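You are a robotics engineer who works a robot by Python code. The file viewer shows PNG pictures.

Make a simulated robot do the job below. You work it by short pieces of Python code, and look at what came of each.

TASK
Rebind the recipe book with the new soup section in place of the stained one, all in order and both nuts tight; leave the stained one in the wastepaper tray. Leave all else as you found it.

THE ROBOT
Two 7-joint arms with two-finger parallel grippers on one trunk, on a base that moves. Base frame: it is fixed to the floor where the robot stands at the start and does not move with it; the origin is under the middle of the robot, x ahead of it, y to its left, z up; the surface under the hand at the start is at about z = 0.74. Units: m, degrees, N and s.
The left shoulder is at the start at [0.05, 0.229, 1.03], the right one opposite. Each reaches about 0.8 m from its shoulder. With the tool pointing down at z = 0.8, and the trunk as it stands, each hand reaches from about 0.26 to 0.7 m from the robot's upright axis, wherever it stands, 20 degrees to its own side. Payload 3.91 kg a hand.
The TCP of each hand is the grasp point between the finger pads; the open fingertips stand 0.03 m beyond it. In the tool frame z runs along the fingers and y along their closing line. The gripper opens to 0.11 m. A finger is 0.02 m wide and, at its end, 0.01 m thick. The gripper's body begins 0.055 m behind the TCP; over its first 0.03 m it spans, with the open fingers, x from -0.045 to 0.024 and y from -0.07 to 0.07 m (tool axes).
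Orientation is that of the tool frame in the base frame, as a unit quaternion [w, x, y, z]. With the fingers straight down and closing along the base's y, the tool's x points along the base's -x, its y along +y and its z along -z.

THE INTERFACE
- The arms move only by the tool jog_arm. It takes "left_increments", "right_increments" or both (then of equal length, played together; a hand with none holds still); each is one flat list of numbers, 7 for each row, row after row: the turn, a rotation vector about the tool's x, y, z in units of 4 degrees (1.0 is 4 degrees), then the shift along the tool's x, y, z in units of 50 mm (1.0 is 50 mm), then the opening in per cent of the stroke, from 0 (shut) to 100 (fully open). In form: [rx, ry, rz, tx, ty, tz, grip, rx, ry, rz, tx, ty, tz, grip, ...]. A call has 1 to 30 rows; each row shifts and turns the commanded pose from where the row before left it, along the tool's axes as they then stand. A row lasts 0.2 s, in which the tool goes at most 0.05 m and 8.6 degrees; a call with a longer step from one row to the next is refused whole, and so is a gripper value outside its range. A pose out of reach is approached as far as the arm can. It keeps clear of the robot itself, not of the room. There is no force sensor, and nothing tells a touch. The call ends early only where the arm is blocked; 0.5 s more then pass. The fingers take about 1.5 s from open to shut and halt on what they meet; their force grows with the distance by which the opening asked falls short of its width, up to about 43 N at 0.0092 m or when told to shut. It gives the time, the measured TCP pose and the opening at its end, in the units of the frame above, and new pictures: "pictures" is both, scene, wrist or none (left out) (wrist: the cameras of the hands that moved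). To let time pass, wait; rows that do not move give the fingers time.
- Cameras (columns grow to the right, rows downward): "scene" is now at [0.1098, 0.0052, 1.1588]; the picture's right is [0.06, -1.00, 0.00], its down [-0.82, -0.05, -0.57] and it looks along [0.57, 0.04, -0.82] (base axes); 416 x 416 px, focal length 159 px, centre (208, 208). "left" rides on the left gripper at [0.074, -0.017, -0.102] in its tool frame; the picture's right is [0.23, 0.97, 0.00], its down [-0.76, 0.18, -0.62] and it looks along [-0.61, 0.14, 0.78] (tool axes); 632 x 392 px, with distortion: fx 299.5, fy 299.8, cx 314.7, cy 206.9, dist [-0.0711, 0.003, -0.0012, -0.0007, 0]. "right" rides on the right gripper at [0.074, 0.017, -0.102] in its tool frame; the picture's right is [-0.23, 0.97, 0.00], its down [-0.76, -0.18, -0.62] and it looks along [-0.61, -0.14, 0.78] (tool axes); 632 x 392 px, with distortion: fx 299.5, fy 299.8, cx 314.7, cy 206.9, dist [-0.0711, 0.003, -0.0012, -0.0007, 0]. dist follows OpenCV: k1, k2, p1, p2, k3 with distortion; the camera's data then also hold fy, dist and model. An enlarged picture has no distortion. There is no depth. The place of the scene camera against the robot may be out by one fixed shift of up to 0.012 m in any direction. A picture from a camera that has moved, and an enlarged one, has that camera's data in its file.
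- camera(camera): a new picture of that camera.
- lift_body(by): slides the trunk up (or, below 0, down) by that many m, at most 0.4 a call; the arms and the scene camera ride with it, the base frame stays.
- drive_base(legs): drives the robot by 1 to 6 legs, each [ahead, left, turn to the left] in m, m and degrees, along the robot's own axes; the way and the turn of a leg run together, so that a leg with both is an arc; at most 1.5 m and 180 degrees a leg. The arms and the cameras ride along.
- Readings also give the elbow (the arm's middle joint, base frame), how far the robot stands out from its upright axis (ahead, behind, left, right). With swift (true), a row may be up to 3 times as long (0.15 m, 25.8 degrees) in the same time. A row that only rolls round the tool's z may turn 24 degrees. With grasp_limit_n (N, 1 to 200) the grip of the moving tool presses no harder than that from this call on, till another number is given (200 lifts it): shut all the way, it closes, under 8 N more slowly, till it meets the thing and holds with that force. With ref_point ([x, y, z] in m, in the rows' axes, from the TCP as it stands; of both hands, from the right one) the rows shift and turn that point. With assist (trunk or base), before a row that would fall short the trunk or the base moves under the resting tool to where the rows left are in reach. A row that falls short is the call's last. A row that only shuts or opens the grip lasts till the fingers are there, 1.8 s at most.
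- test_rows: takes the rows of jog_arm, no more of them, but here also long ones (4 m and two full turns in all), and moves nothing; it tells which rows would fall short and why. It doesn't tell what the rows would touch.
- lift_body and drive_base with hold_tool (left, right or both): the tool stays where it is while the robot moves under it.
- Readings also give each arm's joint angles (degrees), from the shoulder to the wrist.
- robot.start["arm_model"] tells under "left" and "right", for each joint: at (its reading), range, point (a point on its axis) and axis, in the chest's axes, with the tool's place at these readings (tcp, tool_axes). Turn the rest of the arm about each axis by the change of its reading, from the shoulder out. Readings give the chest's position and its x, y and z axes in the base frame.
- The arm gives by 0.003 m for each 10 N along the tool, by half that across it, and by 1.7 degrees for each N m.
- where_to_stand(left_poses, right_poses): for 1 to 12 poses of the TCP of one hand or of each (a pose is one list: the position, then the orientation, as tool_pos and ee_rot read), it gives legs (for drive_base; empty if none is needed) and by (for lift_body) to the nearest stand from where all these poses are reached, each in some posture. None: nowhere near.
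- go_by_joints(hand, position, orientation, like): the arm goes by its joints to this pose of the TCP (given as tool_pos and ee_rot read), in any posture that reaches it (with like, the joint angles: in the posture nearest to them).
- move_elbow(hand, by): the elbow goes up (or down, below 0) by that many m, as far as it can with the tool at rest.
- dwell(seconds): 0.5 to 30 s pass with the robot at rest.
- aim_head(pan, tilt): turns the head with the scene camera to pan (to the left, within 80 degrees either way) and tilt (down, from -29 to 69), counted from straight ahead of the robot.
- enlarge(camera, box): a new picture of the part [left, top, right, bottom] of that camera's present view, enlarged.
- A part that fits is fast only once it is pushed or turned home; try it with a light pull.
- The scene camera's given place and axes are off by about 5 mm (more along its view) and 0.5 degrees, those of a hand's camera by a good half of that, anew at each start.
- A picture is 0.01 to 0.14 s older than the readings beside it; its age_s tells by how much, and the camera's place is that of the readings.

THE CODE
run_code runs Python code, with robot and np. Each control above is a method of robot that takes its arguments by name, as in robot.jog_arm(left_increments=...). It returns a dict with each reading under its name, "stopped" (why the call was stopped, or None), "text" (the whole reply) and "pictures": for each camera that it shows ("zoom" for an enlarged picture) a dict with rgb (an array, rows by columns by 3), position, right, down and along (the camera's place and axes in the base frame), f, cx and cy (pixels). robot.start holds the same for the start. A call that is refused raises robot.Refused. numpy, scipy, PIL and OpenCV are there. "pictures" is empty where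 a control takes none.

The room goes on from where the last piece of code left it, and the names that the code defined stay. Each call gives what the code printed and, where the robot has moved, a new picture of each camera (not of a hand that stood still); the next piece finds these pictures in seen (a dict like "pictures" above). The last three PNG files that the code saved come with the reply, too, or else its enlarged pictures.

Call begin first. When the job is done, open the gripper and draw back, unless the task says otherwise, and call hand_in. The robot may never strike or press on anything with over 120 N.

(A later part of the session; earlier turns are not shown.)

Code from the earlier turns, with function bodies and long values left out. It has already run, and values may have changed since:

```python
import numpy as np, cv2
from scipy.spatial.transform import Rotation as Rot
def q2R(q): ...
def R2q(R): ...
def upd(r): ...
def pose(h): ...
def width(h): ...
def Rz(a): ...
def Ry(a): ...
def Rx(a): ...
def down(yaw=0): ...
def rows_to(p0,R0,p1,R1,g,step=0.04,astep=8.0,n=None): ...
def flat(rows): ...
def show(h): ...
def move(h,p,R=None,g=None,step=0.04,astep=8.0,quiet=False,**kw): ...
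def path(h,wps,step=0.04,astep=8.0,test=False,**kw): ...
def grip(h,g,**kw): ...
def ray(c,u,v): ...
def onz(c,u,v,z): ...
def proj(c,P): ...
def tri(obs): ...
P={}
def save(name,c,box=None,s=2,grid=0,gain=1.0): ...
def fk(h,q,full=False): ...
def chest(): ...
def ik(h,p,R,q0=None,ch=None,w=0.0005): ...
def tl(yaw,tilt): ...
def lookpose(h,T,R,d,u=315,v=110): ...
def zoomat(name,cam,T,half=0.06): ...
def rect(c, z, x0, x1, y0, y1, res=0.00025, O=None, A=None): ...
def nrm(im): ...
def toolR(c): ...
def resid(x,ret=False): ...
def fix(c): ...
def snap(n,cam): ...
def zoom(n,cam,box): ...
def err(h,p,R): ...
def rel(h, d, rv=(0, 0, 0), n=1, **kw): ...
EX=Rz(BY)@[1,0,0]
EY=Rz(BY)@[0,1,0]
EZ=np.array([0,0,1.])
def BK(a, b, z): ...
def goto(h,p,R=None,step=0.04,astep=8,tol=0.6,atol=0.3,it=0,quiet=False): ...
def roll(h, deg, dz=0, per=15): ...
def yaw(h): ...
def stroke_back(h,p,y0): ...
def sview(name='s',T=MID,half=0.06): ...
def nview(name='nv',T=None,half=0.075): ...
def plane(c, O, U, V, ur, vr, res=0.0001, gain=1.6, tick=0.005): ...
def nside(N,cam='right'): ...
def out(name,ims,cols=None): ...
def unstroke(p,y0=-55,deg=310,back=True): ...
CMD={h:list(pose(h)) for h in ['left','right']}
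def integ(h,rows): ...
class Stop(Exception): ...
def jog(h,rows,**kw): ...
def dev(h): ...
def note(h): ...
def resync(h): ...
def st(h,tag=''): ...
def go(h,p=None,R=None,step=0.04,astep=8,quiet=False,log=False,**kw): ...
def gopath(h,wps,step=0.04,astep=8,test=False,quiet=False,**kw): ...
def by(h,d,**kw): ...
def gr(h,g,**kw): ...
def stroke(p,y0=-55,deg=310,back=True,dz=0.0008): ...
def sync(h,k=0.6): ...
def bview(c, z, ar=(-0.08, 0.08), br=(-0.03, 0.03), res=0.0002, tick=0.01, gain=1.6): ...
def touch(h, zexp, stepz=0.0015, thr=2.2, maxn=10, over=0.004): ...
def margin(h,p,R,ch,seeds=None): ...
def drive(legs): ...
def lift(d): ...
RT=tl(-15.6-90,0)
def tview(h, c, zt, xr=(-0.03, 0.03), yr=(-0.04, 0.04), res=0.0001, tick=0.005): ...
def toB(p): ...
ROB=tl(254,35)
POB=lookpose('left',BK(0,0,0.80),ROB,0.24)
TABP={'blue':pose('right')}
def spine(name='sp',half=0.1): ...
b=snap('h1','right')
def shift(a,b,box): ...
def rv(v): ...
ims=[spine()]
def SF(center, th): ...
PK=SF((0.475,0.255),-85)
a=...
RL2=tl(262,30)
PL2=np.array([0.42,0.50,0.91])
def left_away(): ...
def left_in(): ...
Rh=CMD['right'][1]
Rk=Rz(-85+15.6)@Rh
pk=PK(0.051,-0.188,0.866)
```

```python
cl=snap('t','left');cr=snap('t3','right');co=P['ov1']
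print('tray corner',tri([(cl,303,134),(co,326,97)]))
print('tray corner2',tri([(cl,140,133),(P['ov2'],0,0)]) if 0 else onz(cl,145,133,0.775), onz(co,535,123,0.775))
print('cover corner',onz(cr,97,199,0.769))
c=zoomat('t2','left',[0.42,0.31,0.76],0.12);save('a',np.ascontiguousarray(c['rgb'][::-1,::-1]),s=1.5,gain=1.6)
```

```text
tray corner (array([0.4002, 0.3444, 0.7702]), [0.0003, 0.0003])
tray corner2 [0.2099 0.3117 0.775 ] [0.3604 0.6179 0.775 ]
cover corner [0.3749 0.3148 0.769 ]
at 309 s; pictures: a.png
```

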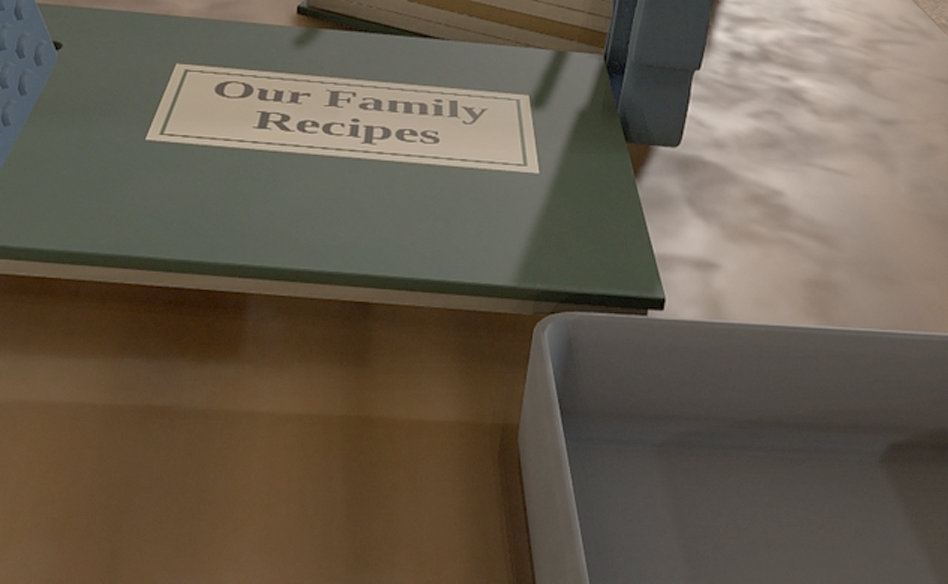

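```python
sync('right',0.5)
go('right',PK(0.051,-0.188,0.7755),step=0.004)
touch('right',0.7712,thr=1.3,over=0.002)
PARK={'blue':pose('right')}
gr('right',38);st('right')
by('right',[0,0,0.02],step=0.005);by('right',[0,0,0.075]);sync('right')
c=snap('t','right')
```

```text
r [0.3728 0.1952 0.7753] dev [-0.05  0.33 -0.2   0.01 -0.01  0.11] w 0.0299 j [86.4, 6.0, -113.0, 93.1, -96.3, 66.3, 88.8]
touch [(0.7737, -0.3), (0.7735, 1.0), (0.7716, 0.6), (0.7703, 0.8), (0.7703, 2.3)]
 r [0.3729 0.1967 0.7697] dev [ 0.05  1.83  1.7  -0.11  0.1  -0.23] w 0.0419 j [85.7, 5.5, -113.3, 92.1, -96.6, 66.1, 88.8]
 r [0.3733 0.1946 0.788 ] dev [ 0.45 -0.27 -0.   -0.22 -0.02 -0.12] w 0.042 j [87.6, 6.4, -111.9, 94.0, -95.2, 67.7, 88.9]
 r [0.3751 0.1959 0.8646] dev [ 2.25  1.03  1.6  -0.22 -0.02 -0.12] w 0.042 j [95.5, 8.2, -106.5, 98.0, -87.7, 73.4, 88.5]
at 315 s; pictures: scene, right
```

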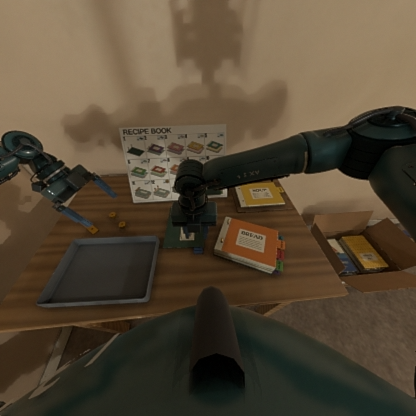

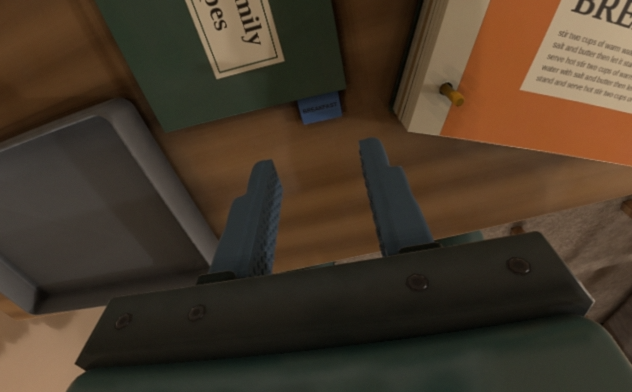

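```python
COL={'blue':0.051,'orange':0.017,'red':-0.017,'green':-0.051,'teal':0.051,'yellow':0.017}
ZT={'blue':0.791,'orange':0.785,'red':0.779,'green':0.773,'teal':0.767,'yellow':0.761}
def findtab(ztab,name='ft',guess=(0,0)):
    # returns the tab's place in the tool frame (mm) and the yaw of the fore-edge
    p,R=pose('right');zt=p[2]-ztab
    c=zoomat(name,'right',p+R[:,2]*zt+R[:,0]*0.01,0.075)
    xr=(-0.025,0.035);yr=(-0.055,0.055);res=0.0001
    xh=R[:,0].copy();xh[2]=0;xh/=np.linalg.norm(xh);yh=np.cross(xh,EZ)
    O=p+R[:,2]*0.027;O[2]=ztab
    im=plane(c,O,yh,xh,yr,xr,res,1.0,0)
    f=cv2.GaussianBlur(im.astype(np.float32),(0,0),1.5);ch=f/(f.sum(2,keepdims=True)+1e-6)
    def px(x,y): return int(round((xr[1]-x/1000)/res)),int(round((y/1000-yr[0])/res))
    gx,gy=guess
    def prof_edge(prof,lo,hi):
        g=np.linalg.norm(prof[4:]-prof[:-4],axis=1);lo=max(lo-2,0);k=lo+np.argmax(g[lo:hi-2]);return k+2
    feat=np.concatenate([ch*3,np.log(f.sum(2,keepdims=True)+5)*0.25],2)
    r0,c0=px(gx-4,gy-9);r1,c1=px(gx-16,gy+9)
    tip=xr[1]*1000-prof_edge(feat[:,c0:c1].mean(1),r0,r1)*0.1
    ra,_=px(tip+5,0);rb,_=px(tip+1.5,0);prof=feat[ra:rb].mean(0)
    # the pair of edges 30.8 mm apart
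    g=np.zeros(len(prof));g[2:-2]=np.linalg.norm(prof[4:]-prof[:-4],axis=1)
    gm=cv2.dilate(g.reshape(1,-1),np.ones((1,7)))[0]
    ks=np.arange(px(0,gy-5)[1],px(0,gy+5)[1]);sc=[np.sqrt(g[k+154])+np.sqrt(gm[k-154]) for k in ks]
    k=ks[int(np.argmax(sc))];kl=k-157+np.argmax(g[k-157:k-150]);kr=k+154
    yl=yr[0]*1000+kl*0.1;yrr=yr[0]*1000+kr*0.1
    vis=plane(c,O,yh,xh,yr,xr,res,1.6,0.005)
    for y in (yl,yrr): cv2.line(vis,px(tip-3,y)[::-1],px(tip-1,y)[::-1],(255,0,255),1)
    for y in (yl-3,yrr+1):cv2.line(vis,px(tip,y)[::-1],px(tip,y+2)[::-1],(255,0,255),1)
    # fore-edge of the top face
    pts=[]
    for y in list(np.arange(-52,yl-3,3))+list(np.arange(yrr+3,52,3)):
        _,ca=px(0,y-1);_,cb=px(0,y+1);ra,_=px(tip+27,0);rb,_=px(tip+19,0)
        pr=feat[:,ca:cb].mean(1)
        if f[max(ra,0):rb,ca:cb].sum(2).min()<6: continue
        pts.append((y,xr[1]*1000-prof_edge(pr,max(ra,2),rb)*0.1))
    pts=np.array(pts);best=None
    for i in range(len(pts)):
        for j in range(i+3,len(pts)):
            m=(pts[j,1]-pts[i,1])/(pts[j,0]-pts[i,0]);inl=np.abs(pts[:,1]-pts[i,1]-m*(pts[:,0]-pts[i,0]))<0.25
            if abs(m)<0.07 and (best is None or inl.sum()>best.sum()):best=inl
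    m,b0=np.polyfit(pts[best,0],pts[best,1],1)
    for y,x_ in pts[best]: cv2.circle(vis,px(x_,y)[::-1],2,(0,255,255),-1)
    yc=(yl+yrr)/2
    res_=dict(tip=round(tip,1),yc=round(yc,1),w=round(yrr-yl,1),edge=round(b0+m*yc,1),ang=round(float(np.degrees(np.arctan(m))),2),n=int(best.sum()))
    # grasp place: finger centre 9.7 mm in from the tab's tip; camera bias (-0.9,+0.65)
    tgt=O+xh*(tip+0.9+9.5)/1000+yh*(yc-0.65)/1000
    yw=np.degrees(np.arctan2(-xh[1],-xh[0]))+res_['ang']
    print(res_,tgt,round(yw,2));return tgt,yw,vis
def over_book(n):
    gopath('right',[(BK(COL[n],-0.188,0.88),RT)],step=0.04,quiet=True);sync('right')
    go('right',BK(COL[n],-0.188,ZT[n]+0.042),step=0.02);sync('right')
over_book('orange')
tgt,yw,vis=findtab(ZT['orange']);out('a',[vis]);print(toB(tgt))
```

```text
r [ 0.3933 -0.0799  0.8277] dev [ 0.53 -0.37  0.7  -0.06  0.04 -0.22] w 0.042 j [97.2, 56.4, -118.0, 117.8, -96.8, 68.7, -7.8]
{'tip': np.float64(-9.4), 'yc': np.float64(3.2), 'w': np.float64(30.7), 'edge': np.float64(14.3), 'ang': 1.47, 'n': 21} [ 0.3959 -0.0796  0.785 ] -104.31
[ 0.0201 -0.1872  0.785 ]
at 318 s; pictures: scene, right, a.png
```

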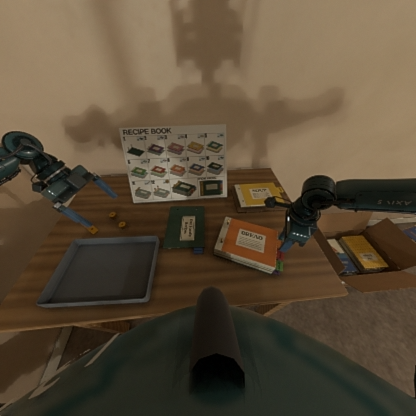

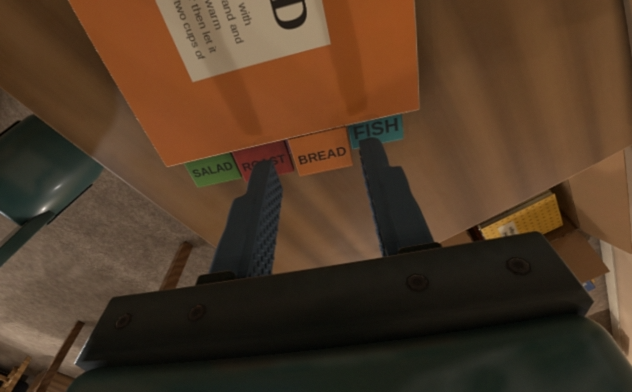

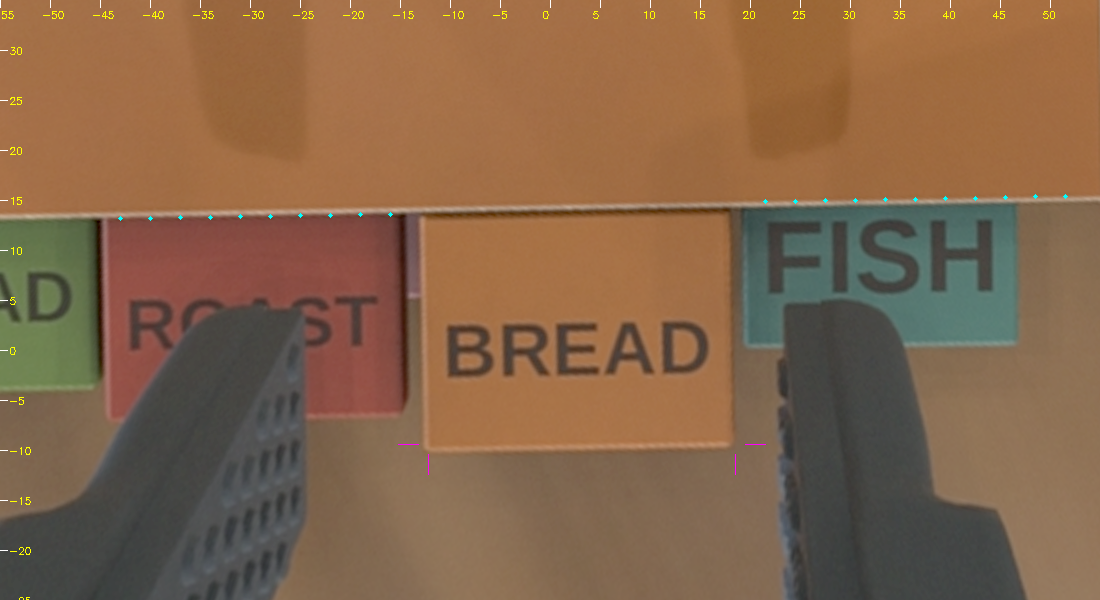

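```python
def fine(h,p,R,tol=0.9,tolz=0.8,it=4,step=0.004,atol=0.4):
    go(h,p,R,step=step,quiet=True)
    for i in range(it):
        e,a=err(h,p,R)
        if np.abs(e[:2]).max()<tol and abs(e[2])<tolz and abs(a[2])<atol: break
        if np.abs(e).max()>5: print('large error');break
        sync(h,0.6);go(h,p,R,quiet=True)
    e,a=err(h,p,R);print('fine',pose(h)[0],np.round(e,1),np.round(a,2),i)
def pick(tgt,yw,ztab,depth=0.0052):
    R=tl(yw,0)
    fine('right',[tgt[0],tgt[1],ztab+0.03+0.004],R)
    fine('right',[tgt[0],tgt[1],ztab+0.03-depth],R,it=2,tol=1.3)
    gr('right',0);st('right')
    assert 0.028<width('right')<0.032
    snap('held','right')
def level(pitch,roll_):
    # raise the spine end by pitch, raise the -a side by roll_ (degrees)
    R=CMD['right'][1];ey=R[:,0];ex=R[:,1]
    return rv(pitch*ex+roll_*ey)@R
left_in()
pick(tgt,-104.9,ZT['orange'])
go('right',CMD['right'][0]+[0,0,0.008],level(0.5,0.1),step=0.0015);ims=[spine()]
by('right',[0,0,0.008],step=0.002);ims.append(spine())
out('a',ims)
```

```text
fine [ 0.3958 -0.0801  0.8198] [ 0.1  0.5 -0.8] [-0.09 -0.07 -0.04] 0
fine [ 0.3957 -0.0802  0.8104] [ 0.2  0.6 -0.6] [-0.09 -0.07 -0.04] 1
 r [ 0.3961 -0.0798  0.8105] dev [ 0.15 -0.23  0.7  -0.23  0.11  0.11] w 0.0304 j [94.8, 55.1, -118.6, 116.0, -98.7, 67.1, -8.5]
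 r [ 0.3957 -0.0792  0.8169] dev [-0.25  0.37 -0.9  -0.1   0.06  0.11] w 0.0299 j [95.6, 56.1, -118.0, 116.7, -97.8, 67.5, -9.1]
 r [ 0.3962 -0.0801  0.824 ] dev [ 0.25 -0.53 -1.8  -0.17  0.15  0.2 ] w 0.0299 j [96.5, 56.6, -117.4, 117.1, -96.8, 68.7, -9.5]
at 326 s; pictures: scene, right, left, a.png
```

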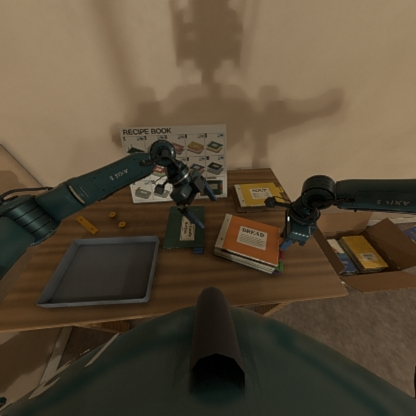

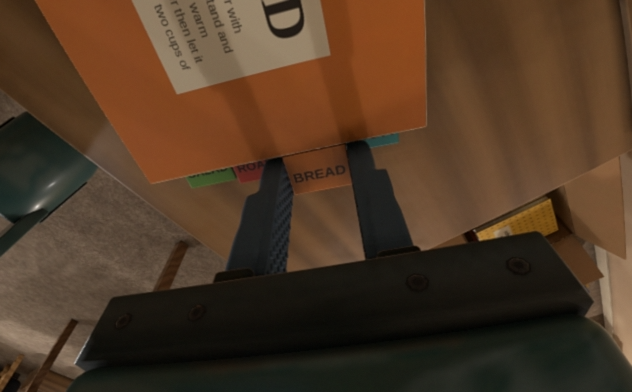

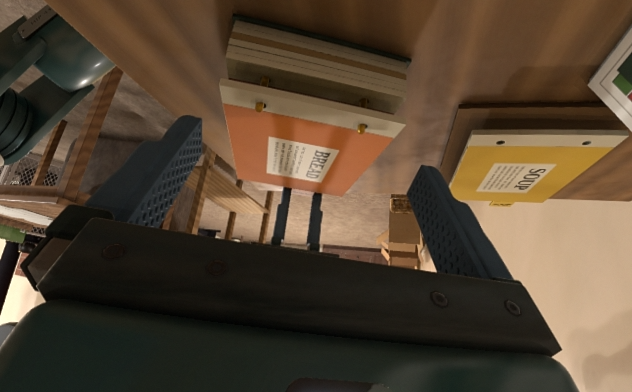

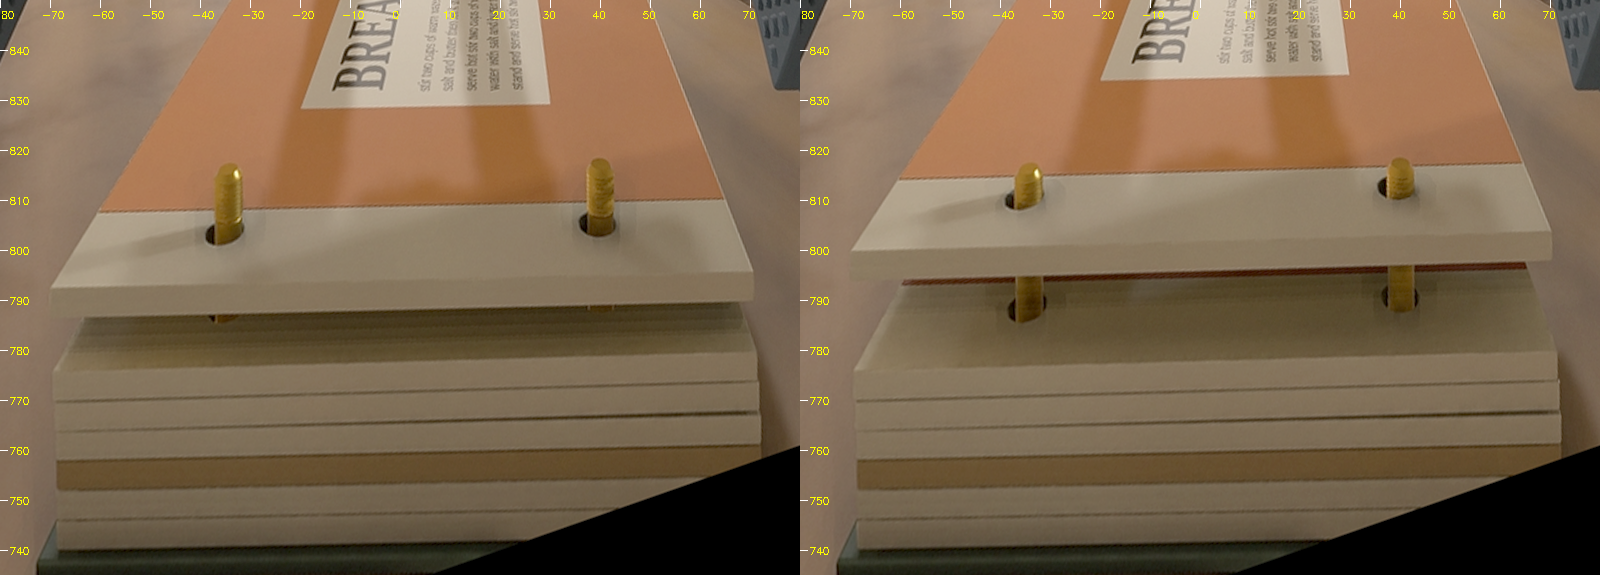

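```python
def to_pile(n,zbot,goff,da=0.0,db=-0.005):
    left_away()
    z=max(CMD['right'][0][2],0.865)
    go('right',[*CMD['right'][0][:2],z],step=0.008,quiet=True)
    Rk=tl(-175,0)
    gopath('right',[(PK(COL[n]+da,-0.188+db,z),Rk)],step=0.025,astep=6,quiet=True);sync('right',0.5)
    go('right',PK(COL[n]+da,-0.188+db,zbot+goff+0.012),step=0.015,quiet=True);sync('right',0.6)
    go('right',PK(COL[n]+da,-0.188+db,zbot+goff+0.003),step=0.004)
    touch('right',zbot+goff+0.0005,thr=1.0,over=0.0015,stepz=0.0012)
    PARK[n]=pose('right')
    gr('right',38)
    by('right',[0,0,0.02],step=0.007,quiet=True);go('right',[*CMD['right'][0][:2],0.865]);sync('right')
go('right',CMD['right'][0]+[0,0,0.02],level(-0.4,-0.1),step=0.003);out('a',[spine()])
to_pile('orange',0.749,0.0305)
```

```text
r [ 0.3961 -0.0792  0.8465] dev [ 0.15  0.37  0.7  -0.1   0.03  0.2 ] w 0.0299 j [98.7, 57.4, -115.9, 118.4, -94.7, 71.4, -9.7]
 r [0.3673 0.2277 0.7838] dev [ 2.39 -0.6   1.3  -0.03  0.07  0.01] w 0.0299 j [84.7, 0.3, -111.2, 87.0, -94.2, 68.5, 88.2]
touch [(0.7823, 1.0), (0.7822, 2.1), (0.7799, 1.0)]
 r [0.3659 0.2273 0.8656] dev [ 0.99 -1.    0.6   0.09 -0.04  0.01] w 0.0422 j [92.7, 2.7, -104.4, 92.7, -87.6, 75.6, 89.0]
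at 340 s; pictures: scene, right, left, a.png
```

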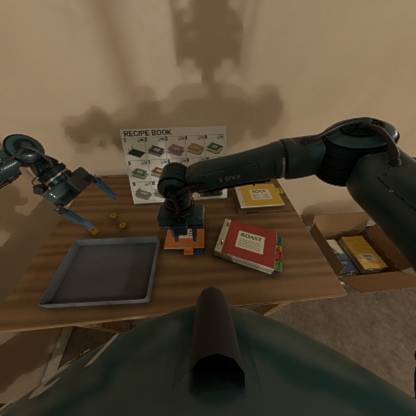

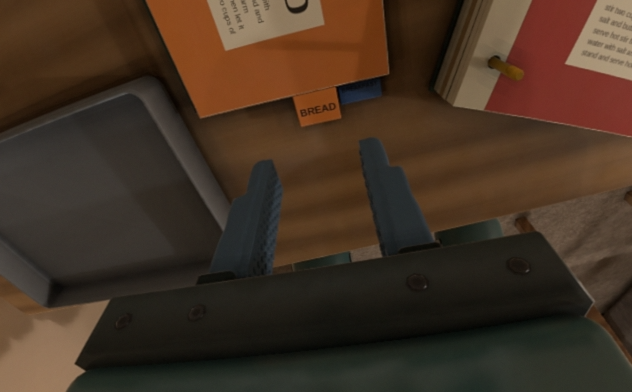

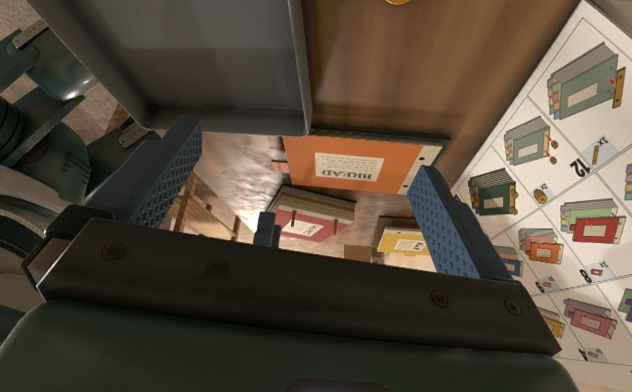

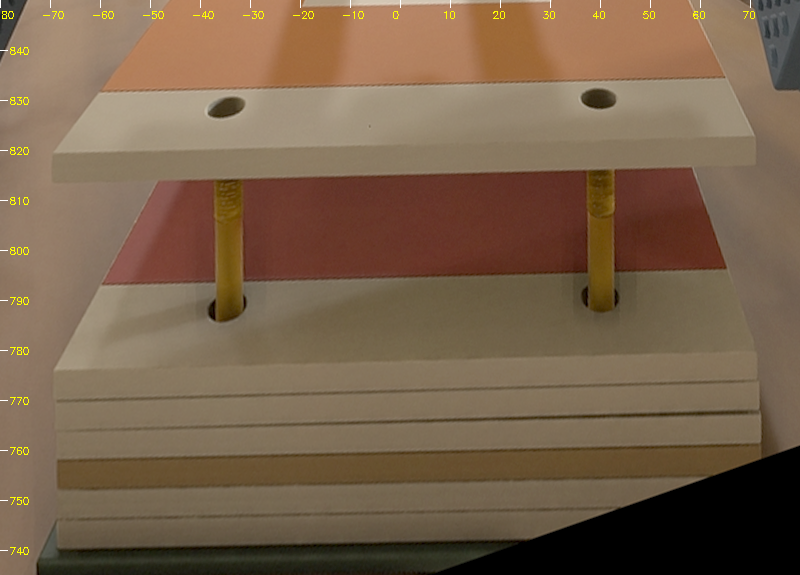

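```python
import inspect
def findtab(ztab,name='ft',guess=(0,0)):
    p,R=pose('right');zt=p[2]-ztab
    c=zoomat(name,'right',p+R[:,2]*zt+R[:,0]*0.01,0.075)
    xr=(-0.025,0.035);yr=(-0.055,0.055);res=0.0001
    xh=R[:,0].copy();xh[2]=0;xh/=np.linalg.norm(xh);yh=np.cross(xh,EZ)
    O=p+R[:,2]*0.027;O[2]=ztab
    im=plane(c,O,yh,xh,yr,xr,res,1.0,0)
    f=cv2.GaussianBlur(im.astype(np.float32),(0,0),1.5);ch=f/(f.sum(2,keepdims=True)+1e-6)
    def px(x,y): return int(round((xr[1]-x/1000)/res)),int(round((y/1000-yr[0])/res))
    gx,gy=guess
    def prof_edge(prof,lo,hi):
        g=np.linalg.norm(prof[4:]-prof[:-4],axis=1);lo=max(lo-2,0);k=lo+np.argmax(g[lo:hi-2]);return k+2
    feat=np.concatenate([ch*3,np.log(f.sum(2,keepdims=True)+5)*0.25],2)
    r0,c0=px(gx-4.5,gy-9);r1,c1=px(gx-14,gy+9)
    tip=xr[1]*1000-prof_edge(feat[:,c0:c1].mean(1),r0,r1)*0.1
    ra,_=px(tip+5,0);rb,_=px(tip+1.5,0);prof=feat[ra:rb].mean(0)
    g=np.zeros(len(prof));g[2:-2]=np.linalg.norm(prof[4:]-prof[:-4],axis=1)
    gm=cv2.dilate(g.reshape(1,-1),np.ones((1,7)))[0]
    ks=np.arange(px(0,gy-5)[1],px(0,gy+5)[1]);sc=[np.sqrt(g[k+154])+np.sqrt(gm[k-154]) for k in ks]
    k=ks[int(np.argmax(sc))];kl=k-157+np.argmax(g[k-157:k-150]);kr=k+154
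    yl=yr[0]*1000+kl*0.1;yrr=yr[0]*1000+kr*0.1
    vis=plane(c,O,yh,xh,yr,xr,res,1.6,0.005)
    for y in (yl,yrr): cv2.line(vis,px(tip-3,y)[::-1],px(tip-1,y)[::-1],(255,0,255),1)
    for y in (yl-3,yrr+1):cv2.line(vis,px(tip,y)[::-1],px(tip,y+2)[::-1],(255,0,255),1)
    pts=[];wh=f.min(2)
    for y in np.arange(-52,53,3):
        _,ca=px(0,y-1);_,cb=px(0,y+1);ra,_=px(tip+27,0);rb,_=px(tip+18.5,0);ra=max(ra,5)
        pr=wh[:,ca:cb].mean(1);rid=np.minimum(pr[ra:rb]-pr[ra-4:rb-4],pr[ra:rb]-pr[ra+4:rb+4]+3)
        if rid.max()<1.5: continue
        pts.append((y,xr[1]*1000-(ra+np.argmax(rid))*0.1))
    pts=np.array(pts);best=None
    for i in range(len(pts)):
        for j in range(i+3,len(pts)):
            m=(pts[j,1]-pts[i,1])/(pts[j,0]-pts[i,0]);inl=np.abs(pts[:,1]-pts[i,1]-m*(pts[:,0]-pts[i,0]))<0.2
            if abs(m)<0.1 and (best is None or inl.sum()>best.sum()):best=inl
    if best is None: m,b0,nn=0,0,0
    else:
        m,b0=np.polyfit(pts[best,0],pts[best,1],1);nn=int(best.sum())
        for y,x_ in pts[best]: cv2.circle(vis,px(x_,y)[::-1],1,(0,255,255),-1)
    yc=(yl+yrr)/2;ang=float(np.degrees(np.arctan(m)))
    tgt=O+xh*(tip+0.9+9.5)/1000+yh*(yc-0.65)/1000
    yw=np.degrees(np.arctan2(-xh[1],-xh[0]))+ang
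    print('tip %.1f yc %.1f w %.1f edge %.1f ang %.2f n %d'%(tip,yc,yrr-yl,b0+m*yc,ang,nn),tgt,round(yw,2));return tgt,yw,vis
RT=tl(-105.2,0)
COLB={k:v+0.002 for k,v in COL.items()}
def over_book(n):
    gopath('right',[(BK(COLB[n],-0.1875,0.88),RT)],step=0.04,quiet=True);sync('right')
    go('right',BK(COLB[n],-0.1875,ZT[n]+0.042),step=0.02);sync('right')
over_book('red')
tgt,yw,vis=findtab(ZT['red']);out('a',[vis]);print(toB(tgt))
```

```text
r [ 0.3649 -0.0706  0.8218] dev [ 2.72 -0.48  0.8  -0.25 -0.42 -0.12] w 0.0422 j [94.0, 56.8, -118.0, 122.9, -102.4, 68.4, -1.9]
tip -10.1 yc -1.0 w 30.6 edge 13.6 ang 0.61 n 35 [ 0.3636 -0.07    0.779 ] -104.76
[-0.0137 -0.187   0.779 ]
at 344 s; pictures: scene, right, a.png
```

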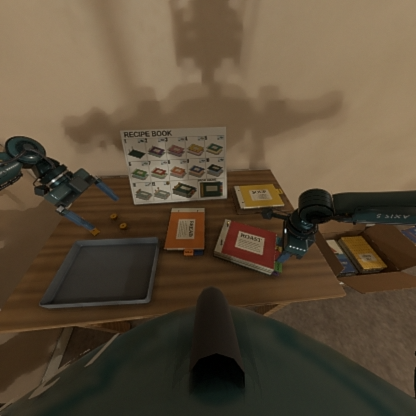

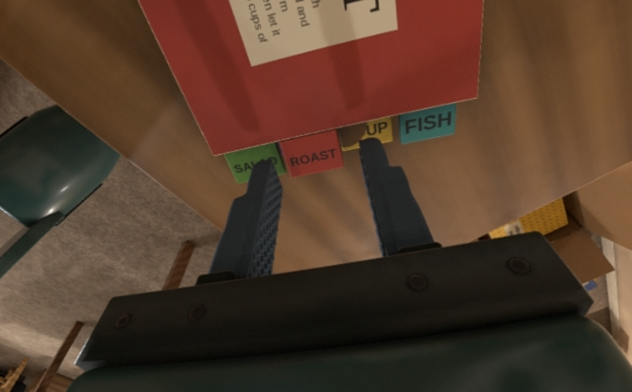

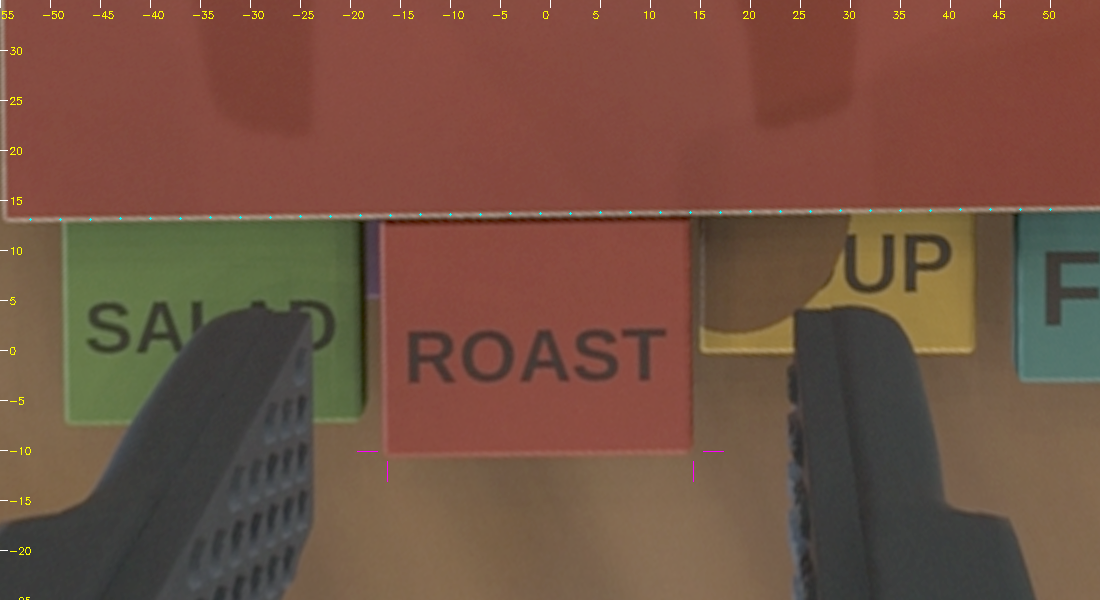

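```python
def take_off(n,tgt,yw):
    left_in()
    pick(tgt,yw,ZT[n]);TABP[n]=pose('right');goff=pose('right')[0][2]-(ZT[n]-0.005)
    go('right',CMD['right'][0]+[0,0,0.01],level(0.1,0),step=0.0015);ims=[spine()]
    rest=0.8085-(ZT[n]-0.005)-0.01+0.008
    by('right',[0,0,rest],step=0.002);ims.append(spine());out('a',ims);return goff
goff=take_off('red',tgt,yw);print(goff)
```

```text
fine [ 0.363  -0.0701  0.8122] [0.6 0.1 0.8] [ 0.3  -0.2   0.19] 3
fine [ 0.364  -0.071   0.8047] [-0.4  1.  -0.9] [ 0.02  0.16 -0.22] 1
 r [ 0.3635 -0.071   0.8047] dev [-0.06 -0.99  0.9   0.   -0.    0.22] w 0.0304 j [91.3, 56.1, -118.7, 121.4, -104.5, 66.4, -2.4]
 r [ 0.3648 -0.07    0.8133] dev [ 1.24  0.01 -0.5  -0.4   0.23 -0.1 ] w 0.0303 j [92.4, 56.4, -118.0, 122.3, -103.5, 67.8, -2.3]
 r [ 0.3628 -0.0714  0.8458] dev [-0.76 -1.39 -0.5  -0.05 -0.23 -0.03] w 0.0303 j [95.9, 58.6, -115.6, 124.9, -99.7, 71.4, -3.4]
0.03069999999999995
at 356 s; pictures: scene, right, left, a.png
```

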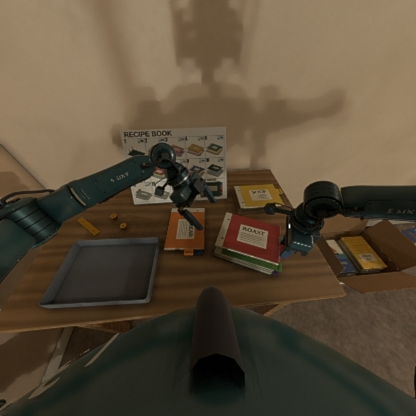

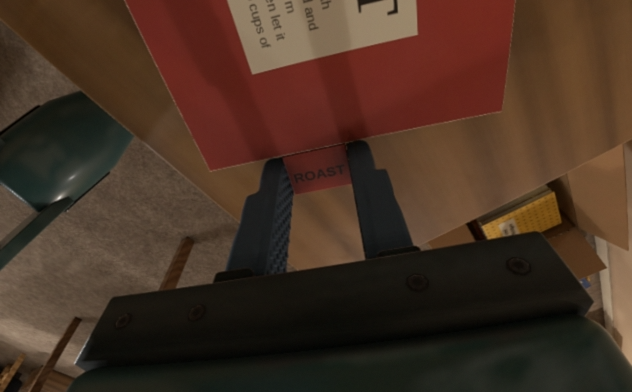

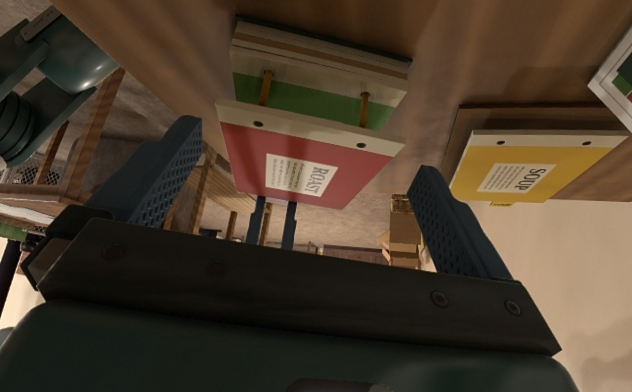

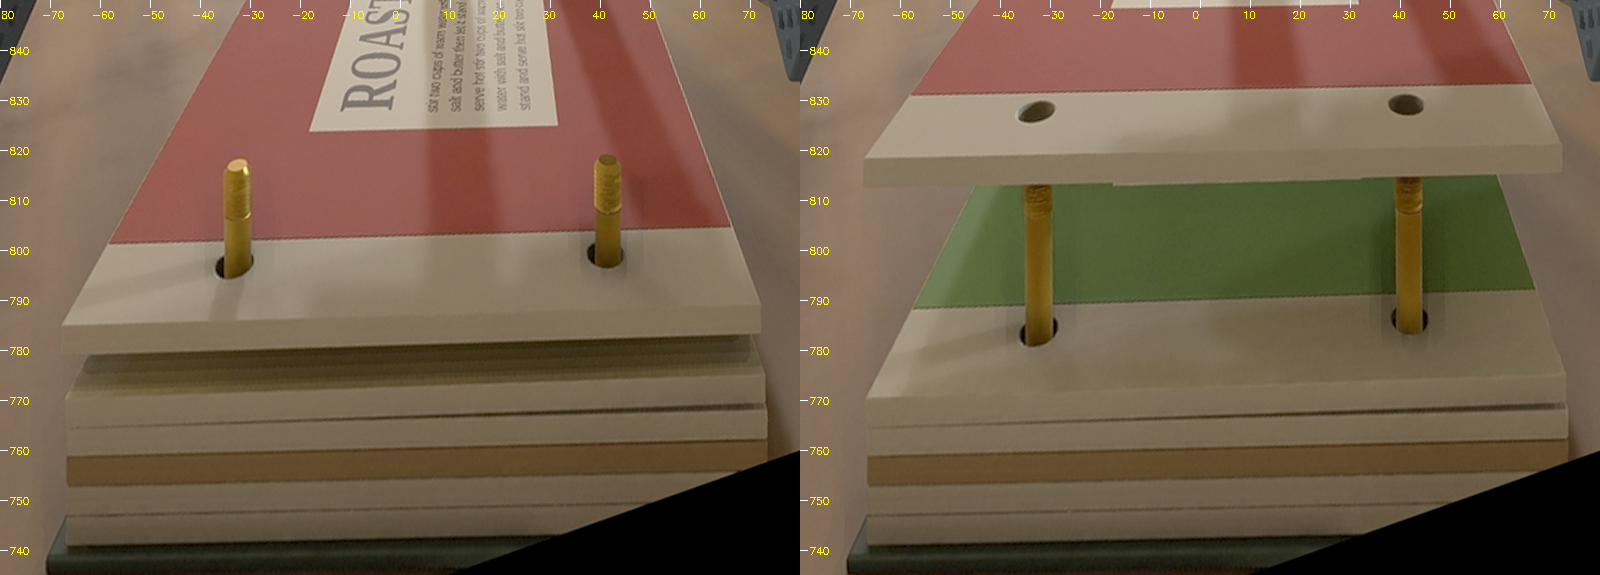

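```python
to_pile('red',0.755,goff,da=0.002,db=-0.006)
snap('pile_red','right')
over_book('green')
tgt,yw,vis=findtab(ZT['green']);out('a',[vis,P['pile_red']['rgb']]);print(toB(tgt))
```

```text
r [0.3594 0.2589 0.7882] dev [-1.72 -1.19 -0.5  -0.09  0.02  0.03] w 0.0303 j [84.3, -5.0, -109.7, 82.2, -93.2, 70.3, 88.5]
touch [(0.7866, -0.9), (0.7869, 0.6), (0.7857, 0.6), (0.7856, 1.7)]
 r [0.361  0.2601 0.8632] dev [-0.12  0.01 -1.8  -0.09 -0.1  -0.08] w 0.042 j [91.7, -3.1, -103.4, 87.0, -87.7, 76.7, 89.4]
 r [ 0.3301 -0.0611  0.8153] dev [ 0.57 -0.47  0.3  -0.04 -0.06 -0.13] w 0.042 j [92.3, 57.3, -119.4, 129.2, -107.2, 68.1, 5.0]
tip -11.5 yc 1.6 w 31.0 edge 12.8 ang 0.94 n 23 [ 0.3308 -0.0623  0.773 ] -104.34
[-0.0473 -0.1888  0.773 ]
at 373 s; pictures: scene, right, left
```

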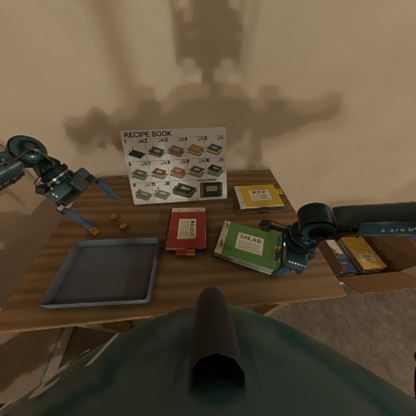

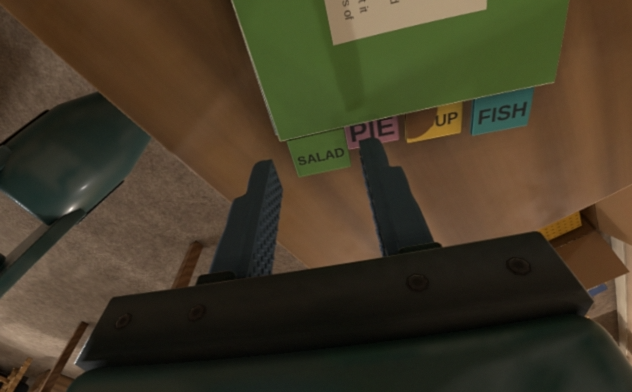

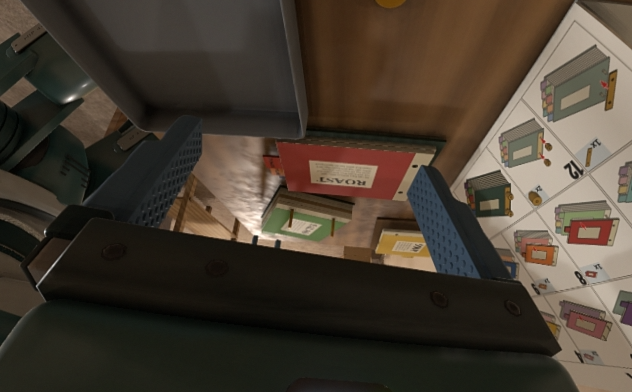

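```python
goff=take_off('green',tgt,yw);print(goff)
```

```text
fine [ 0.3305 -0.063   0.8067] [0.3 0.7 0.3] [ 0.    0.   -0.12] 2
fine [ 0.3304 -0.0621  0.7976] [ 0.4 -0.2  0.2] [ 0.    0.   -0.12] 0
 r [ 0.3304 -0.0622  0.7976] dev [-0.41  0.15 -0.2  -0.09 -0.07 -0.04] w 0.03 j [91.4, 56.9, -120.2, 128.3, -108.4, 67.0, 4.1]
 r [ 0.3301 -0.0636  0.8057] dev [-0.71 -1.25 -2.1  -0.17  0.12  0.12] w 0.03 j [92.5, 57.4, -119.5, 129.0, -106.8, 68.2, 3.6]
 r [ 0.331  -0.0629  0.8466] dev [ 0.19 -0.55  0.3  -0.17  0.12  0.12] w 0.03 j [97.1, 59.5, -116.0, 131.9, -100.8, 72.9, 2.2]
0.02959999999999996
at 384 s; pictures: scene, right, left, a.png
```

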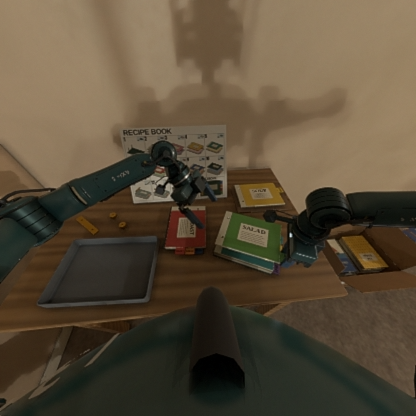

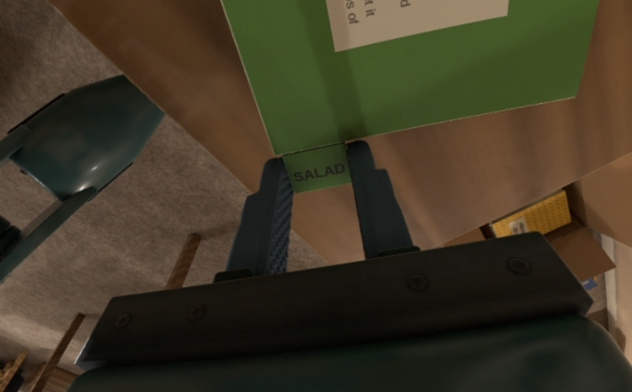

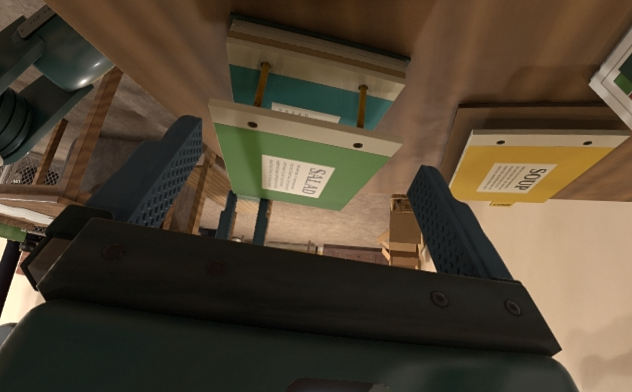

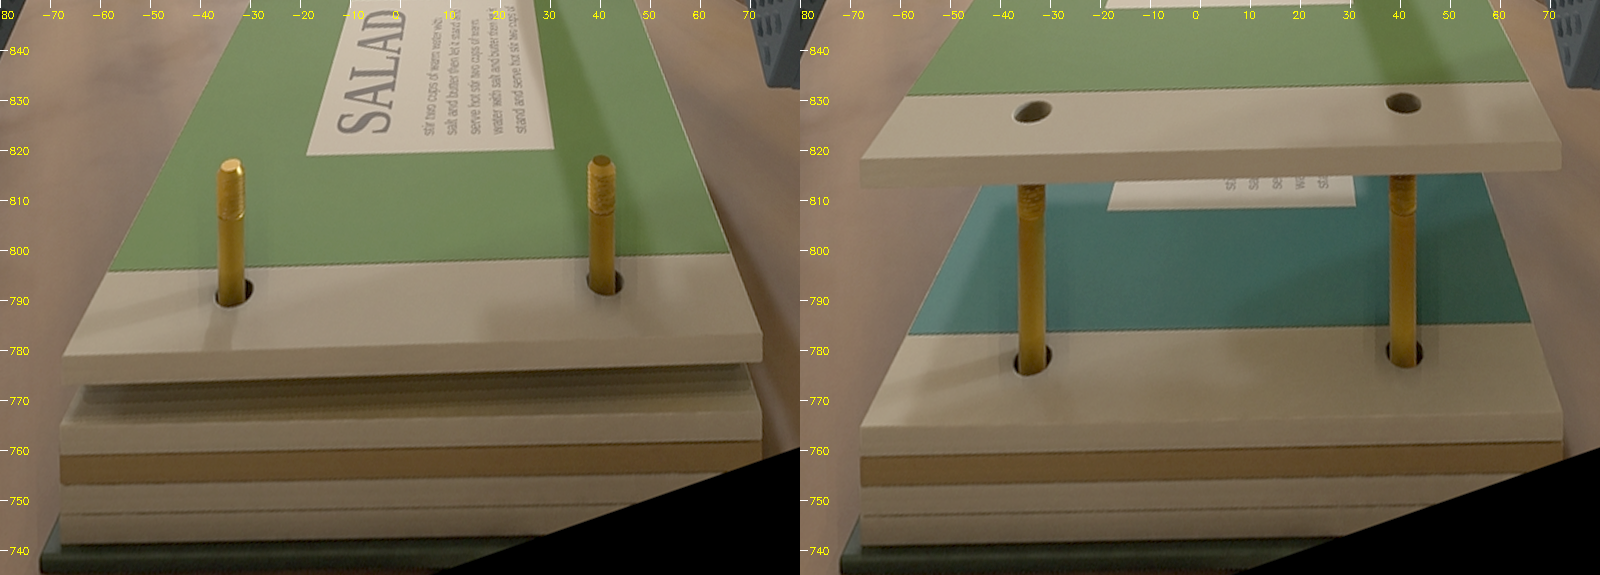

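```python
to_pile('green',0.761,goff,da=0.014,db=-0.007)
snap('pile_green','right')
over_book('teal')
tgt,yw,vis=findtab(ZT['teal']);out('b',[vis,P['pile_green']['rgb']]);print(toB(tgt))
```

```text
r [0.3595 0.2843 0.7928] dev [ 1.29  2.38 -0.8  -0.27 -0.08 -0.01] w 0.03 j [83.2, -9.0, -107.7, 77.3, -93.1, 72.5, 87.6]
touch [(0.7926, 0.2), (0.792, 0.8), (0.7918, 1.8)]
 r [0.3589 0.2829 0.8656] dev [ 0.69  0.98  0.6  -0.5  -0.09 -0.01] w 0.0423 j [90.3, -7.1, -101.6, 82.1, -88.0, 78.6, 88.8]
 r [ 0.4292 -0.0886  0.8098] dev [ 1.72  0.49  0.8  -0.06  0.04 -0.06] w 0.0423 j [89.5, 54.8, -111.8, 108.7, -97.7, 69.1, -14.8]
tip -10.8 yc -1.5 w 31.0 edge 13.6 ang 0.31 n 24 [ 0.427  -0.0884  0.767 ] -104.81
[ 0.0523 -0.187   0.767 ]
at 401 s; pictures: scene, right, left
```

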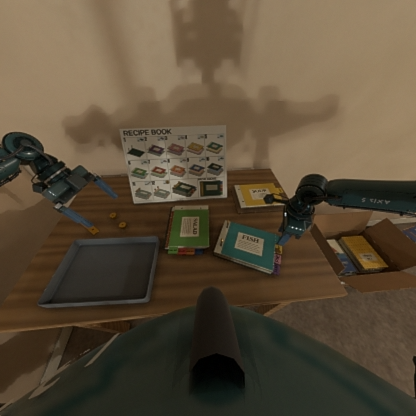

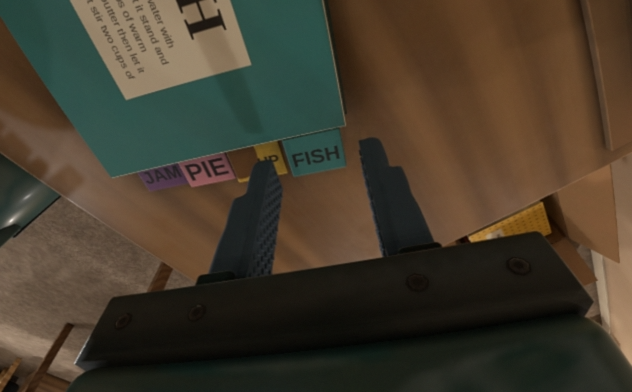

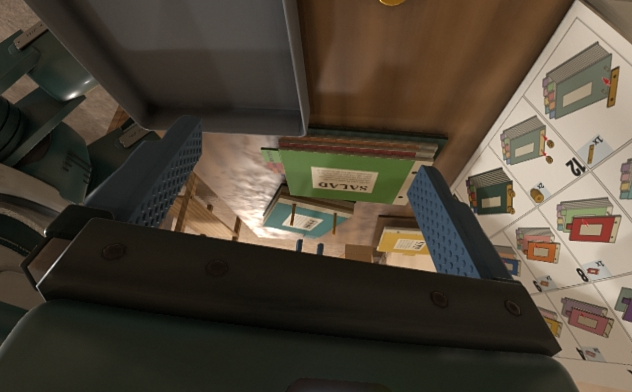

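```python
goff=take_off('teal',tgt,yw);print(goff)
```

```text
fine [ 0.4267 -0.0885  0.8016] [ 0.3  0.1 -0.6] [-0.07  0.09  0.31] 0
fine [ 0.4265 -0.0875  0.7926] [ 0.5 -0.9 -0.8] [-0.09 -0.07  0.31] 0
 r [ 0.4265 -0.0874  0.7926] dev [-0.49  0.98  0.8   0.09  0.07 -0.14] w 0.0302 j [87.3, 54.2, -112.3, 107.6, -99.5, 67.1, -14.7]
 r [ 0.4266 -0.0879  0.8008] dev [-0.39  0.48 -1.   -0.44 -0.09 -0.15] w 0.0302 j [88.3, 54.4, -111.9, 108.5, -99.0, 68.6, -14.3]
 r [ 0.4278 -0.0877  0.845 ] dev [ 0.81  0.68 -1.3  -0.19 -0.04 -0.14] w 0.0302 j [93.8, 56.2, -110.6, 111.2, -94.5, 73.0, -15.1]
0.03059999999999996
at 412 s; pictures: scene, right, left, a.png
```

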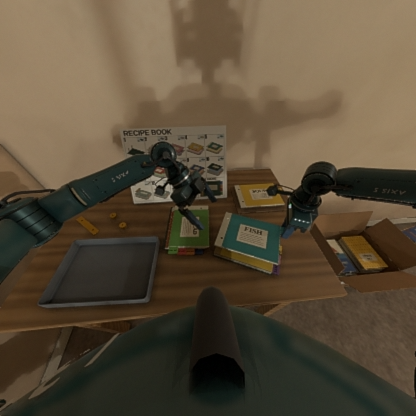

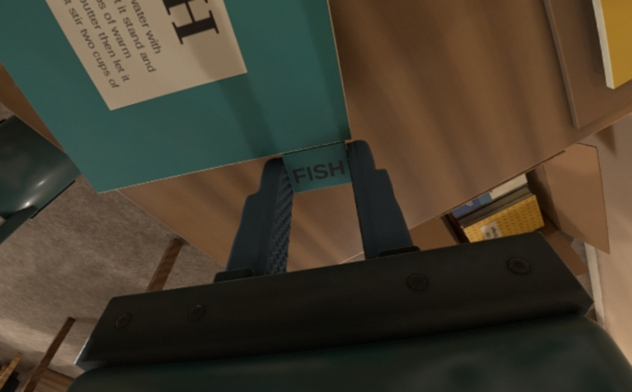

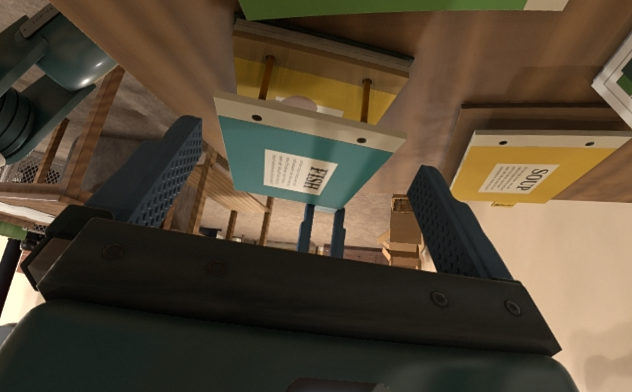

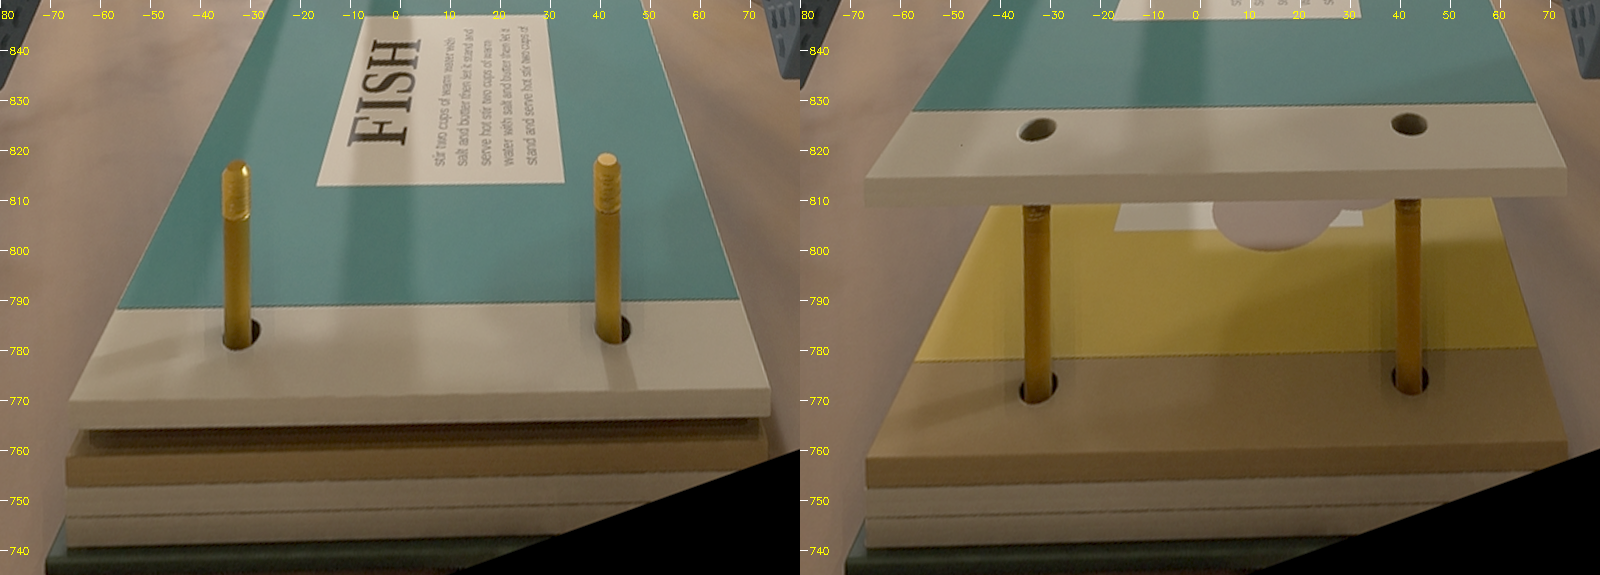

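```python
by('right',[0,0,0.01],step=0.003)
to_pile('teal',0.767,goff,da=0.0,db=-0.009)
snap('pile_teal','right')
over_book('yellow')
tgt,yw,vis=findtab(ZT['yellow']);out('b',[vis]);print(toB(tgt))
```

```text
r [ 0.4266 -0.0885  0.8551] dev [-0.39 -0.12 -1.2  -0.35 -0.02 -0.14] w 0.0302 j [94.9, 56.7, -109.9, 111.8, -93.5, 74.4, -15.3]
 r [0.3644 0.1943 0.7995] dev [ 0.51  0.22 -1.1   0.04 -0.32  0.03] w 0.0302 j [83.9, 7.7, -107.3, 95.5, -98.4, 72.7, 89.6]
touch [(0.7987, -0.7), (0.7985, 0.3), (0.7982, 1.2)]
 r [0.366  0.1935 0.8643] dev [ 2.11 -0.58 -0.7   0.13  0.14 -0.2 ] w 0.042 j [89.7, 9.4, -101.8, 98.8, -92.0, 78.3, 89.5]
 r [ 0.3951 -0.0776  0.8013] dev [ 0.27  2.01 -1.7  -0.13 -0.01 -0.23] w 0.042 j [90.0, 55.7, -114.6, 115.5, -101.3, 68.0, -7.8]
tip -12.0 yc 0.2 w 30.5 edge 12.3 ang 0.79 n 32 [ 0.3942 -0.0791  0.761 ] -104.74
[ 0.0183 -0.1871  0.761 ]
at 428 s; pictures: scene, right, left, b.png
```

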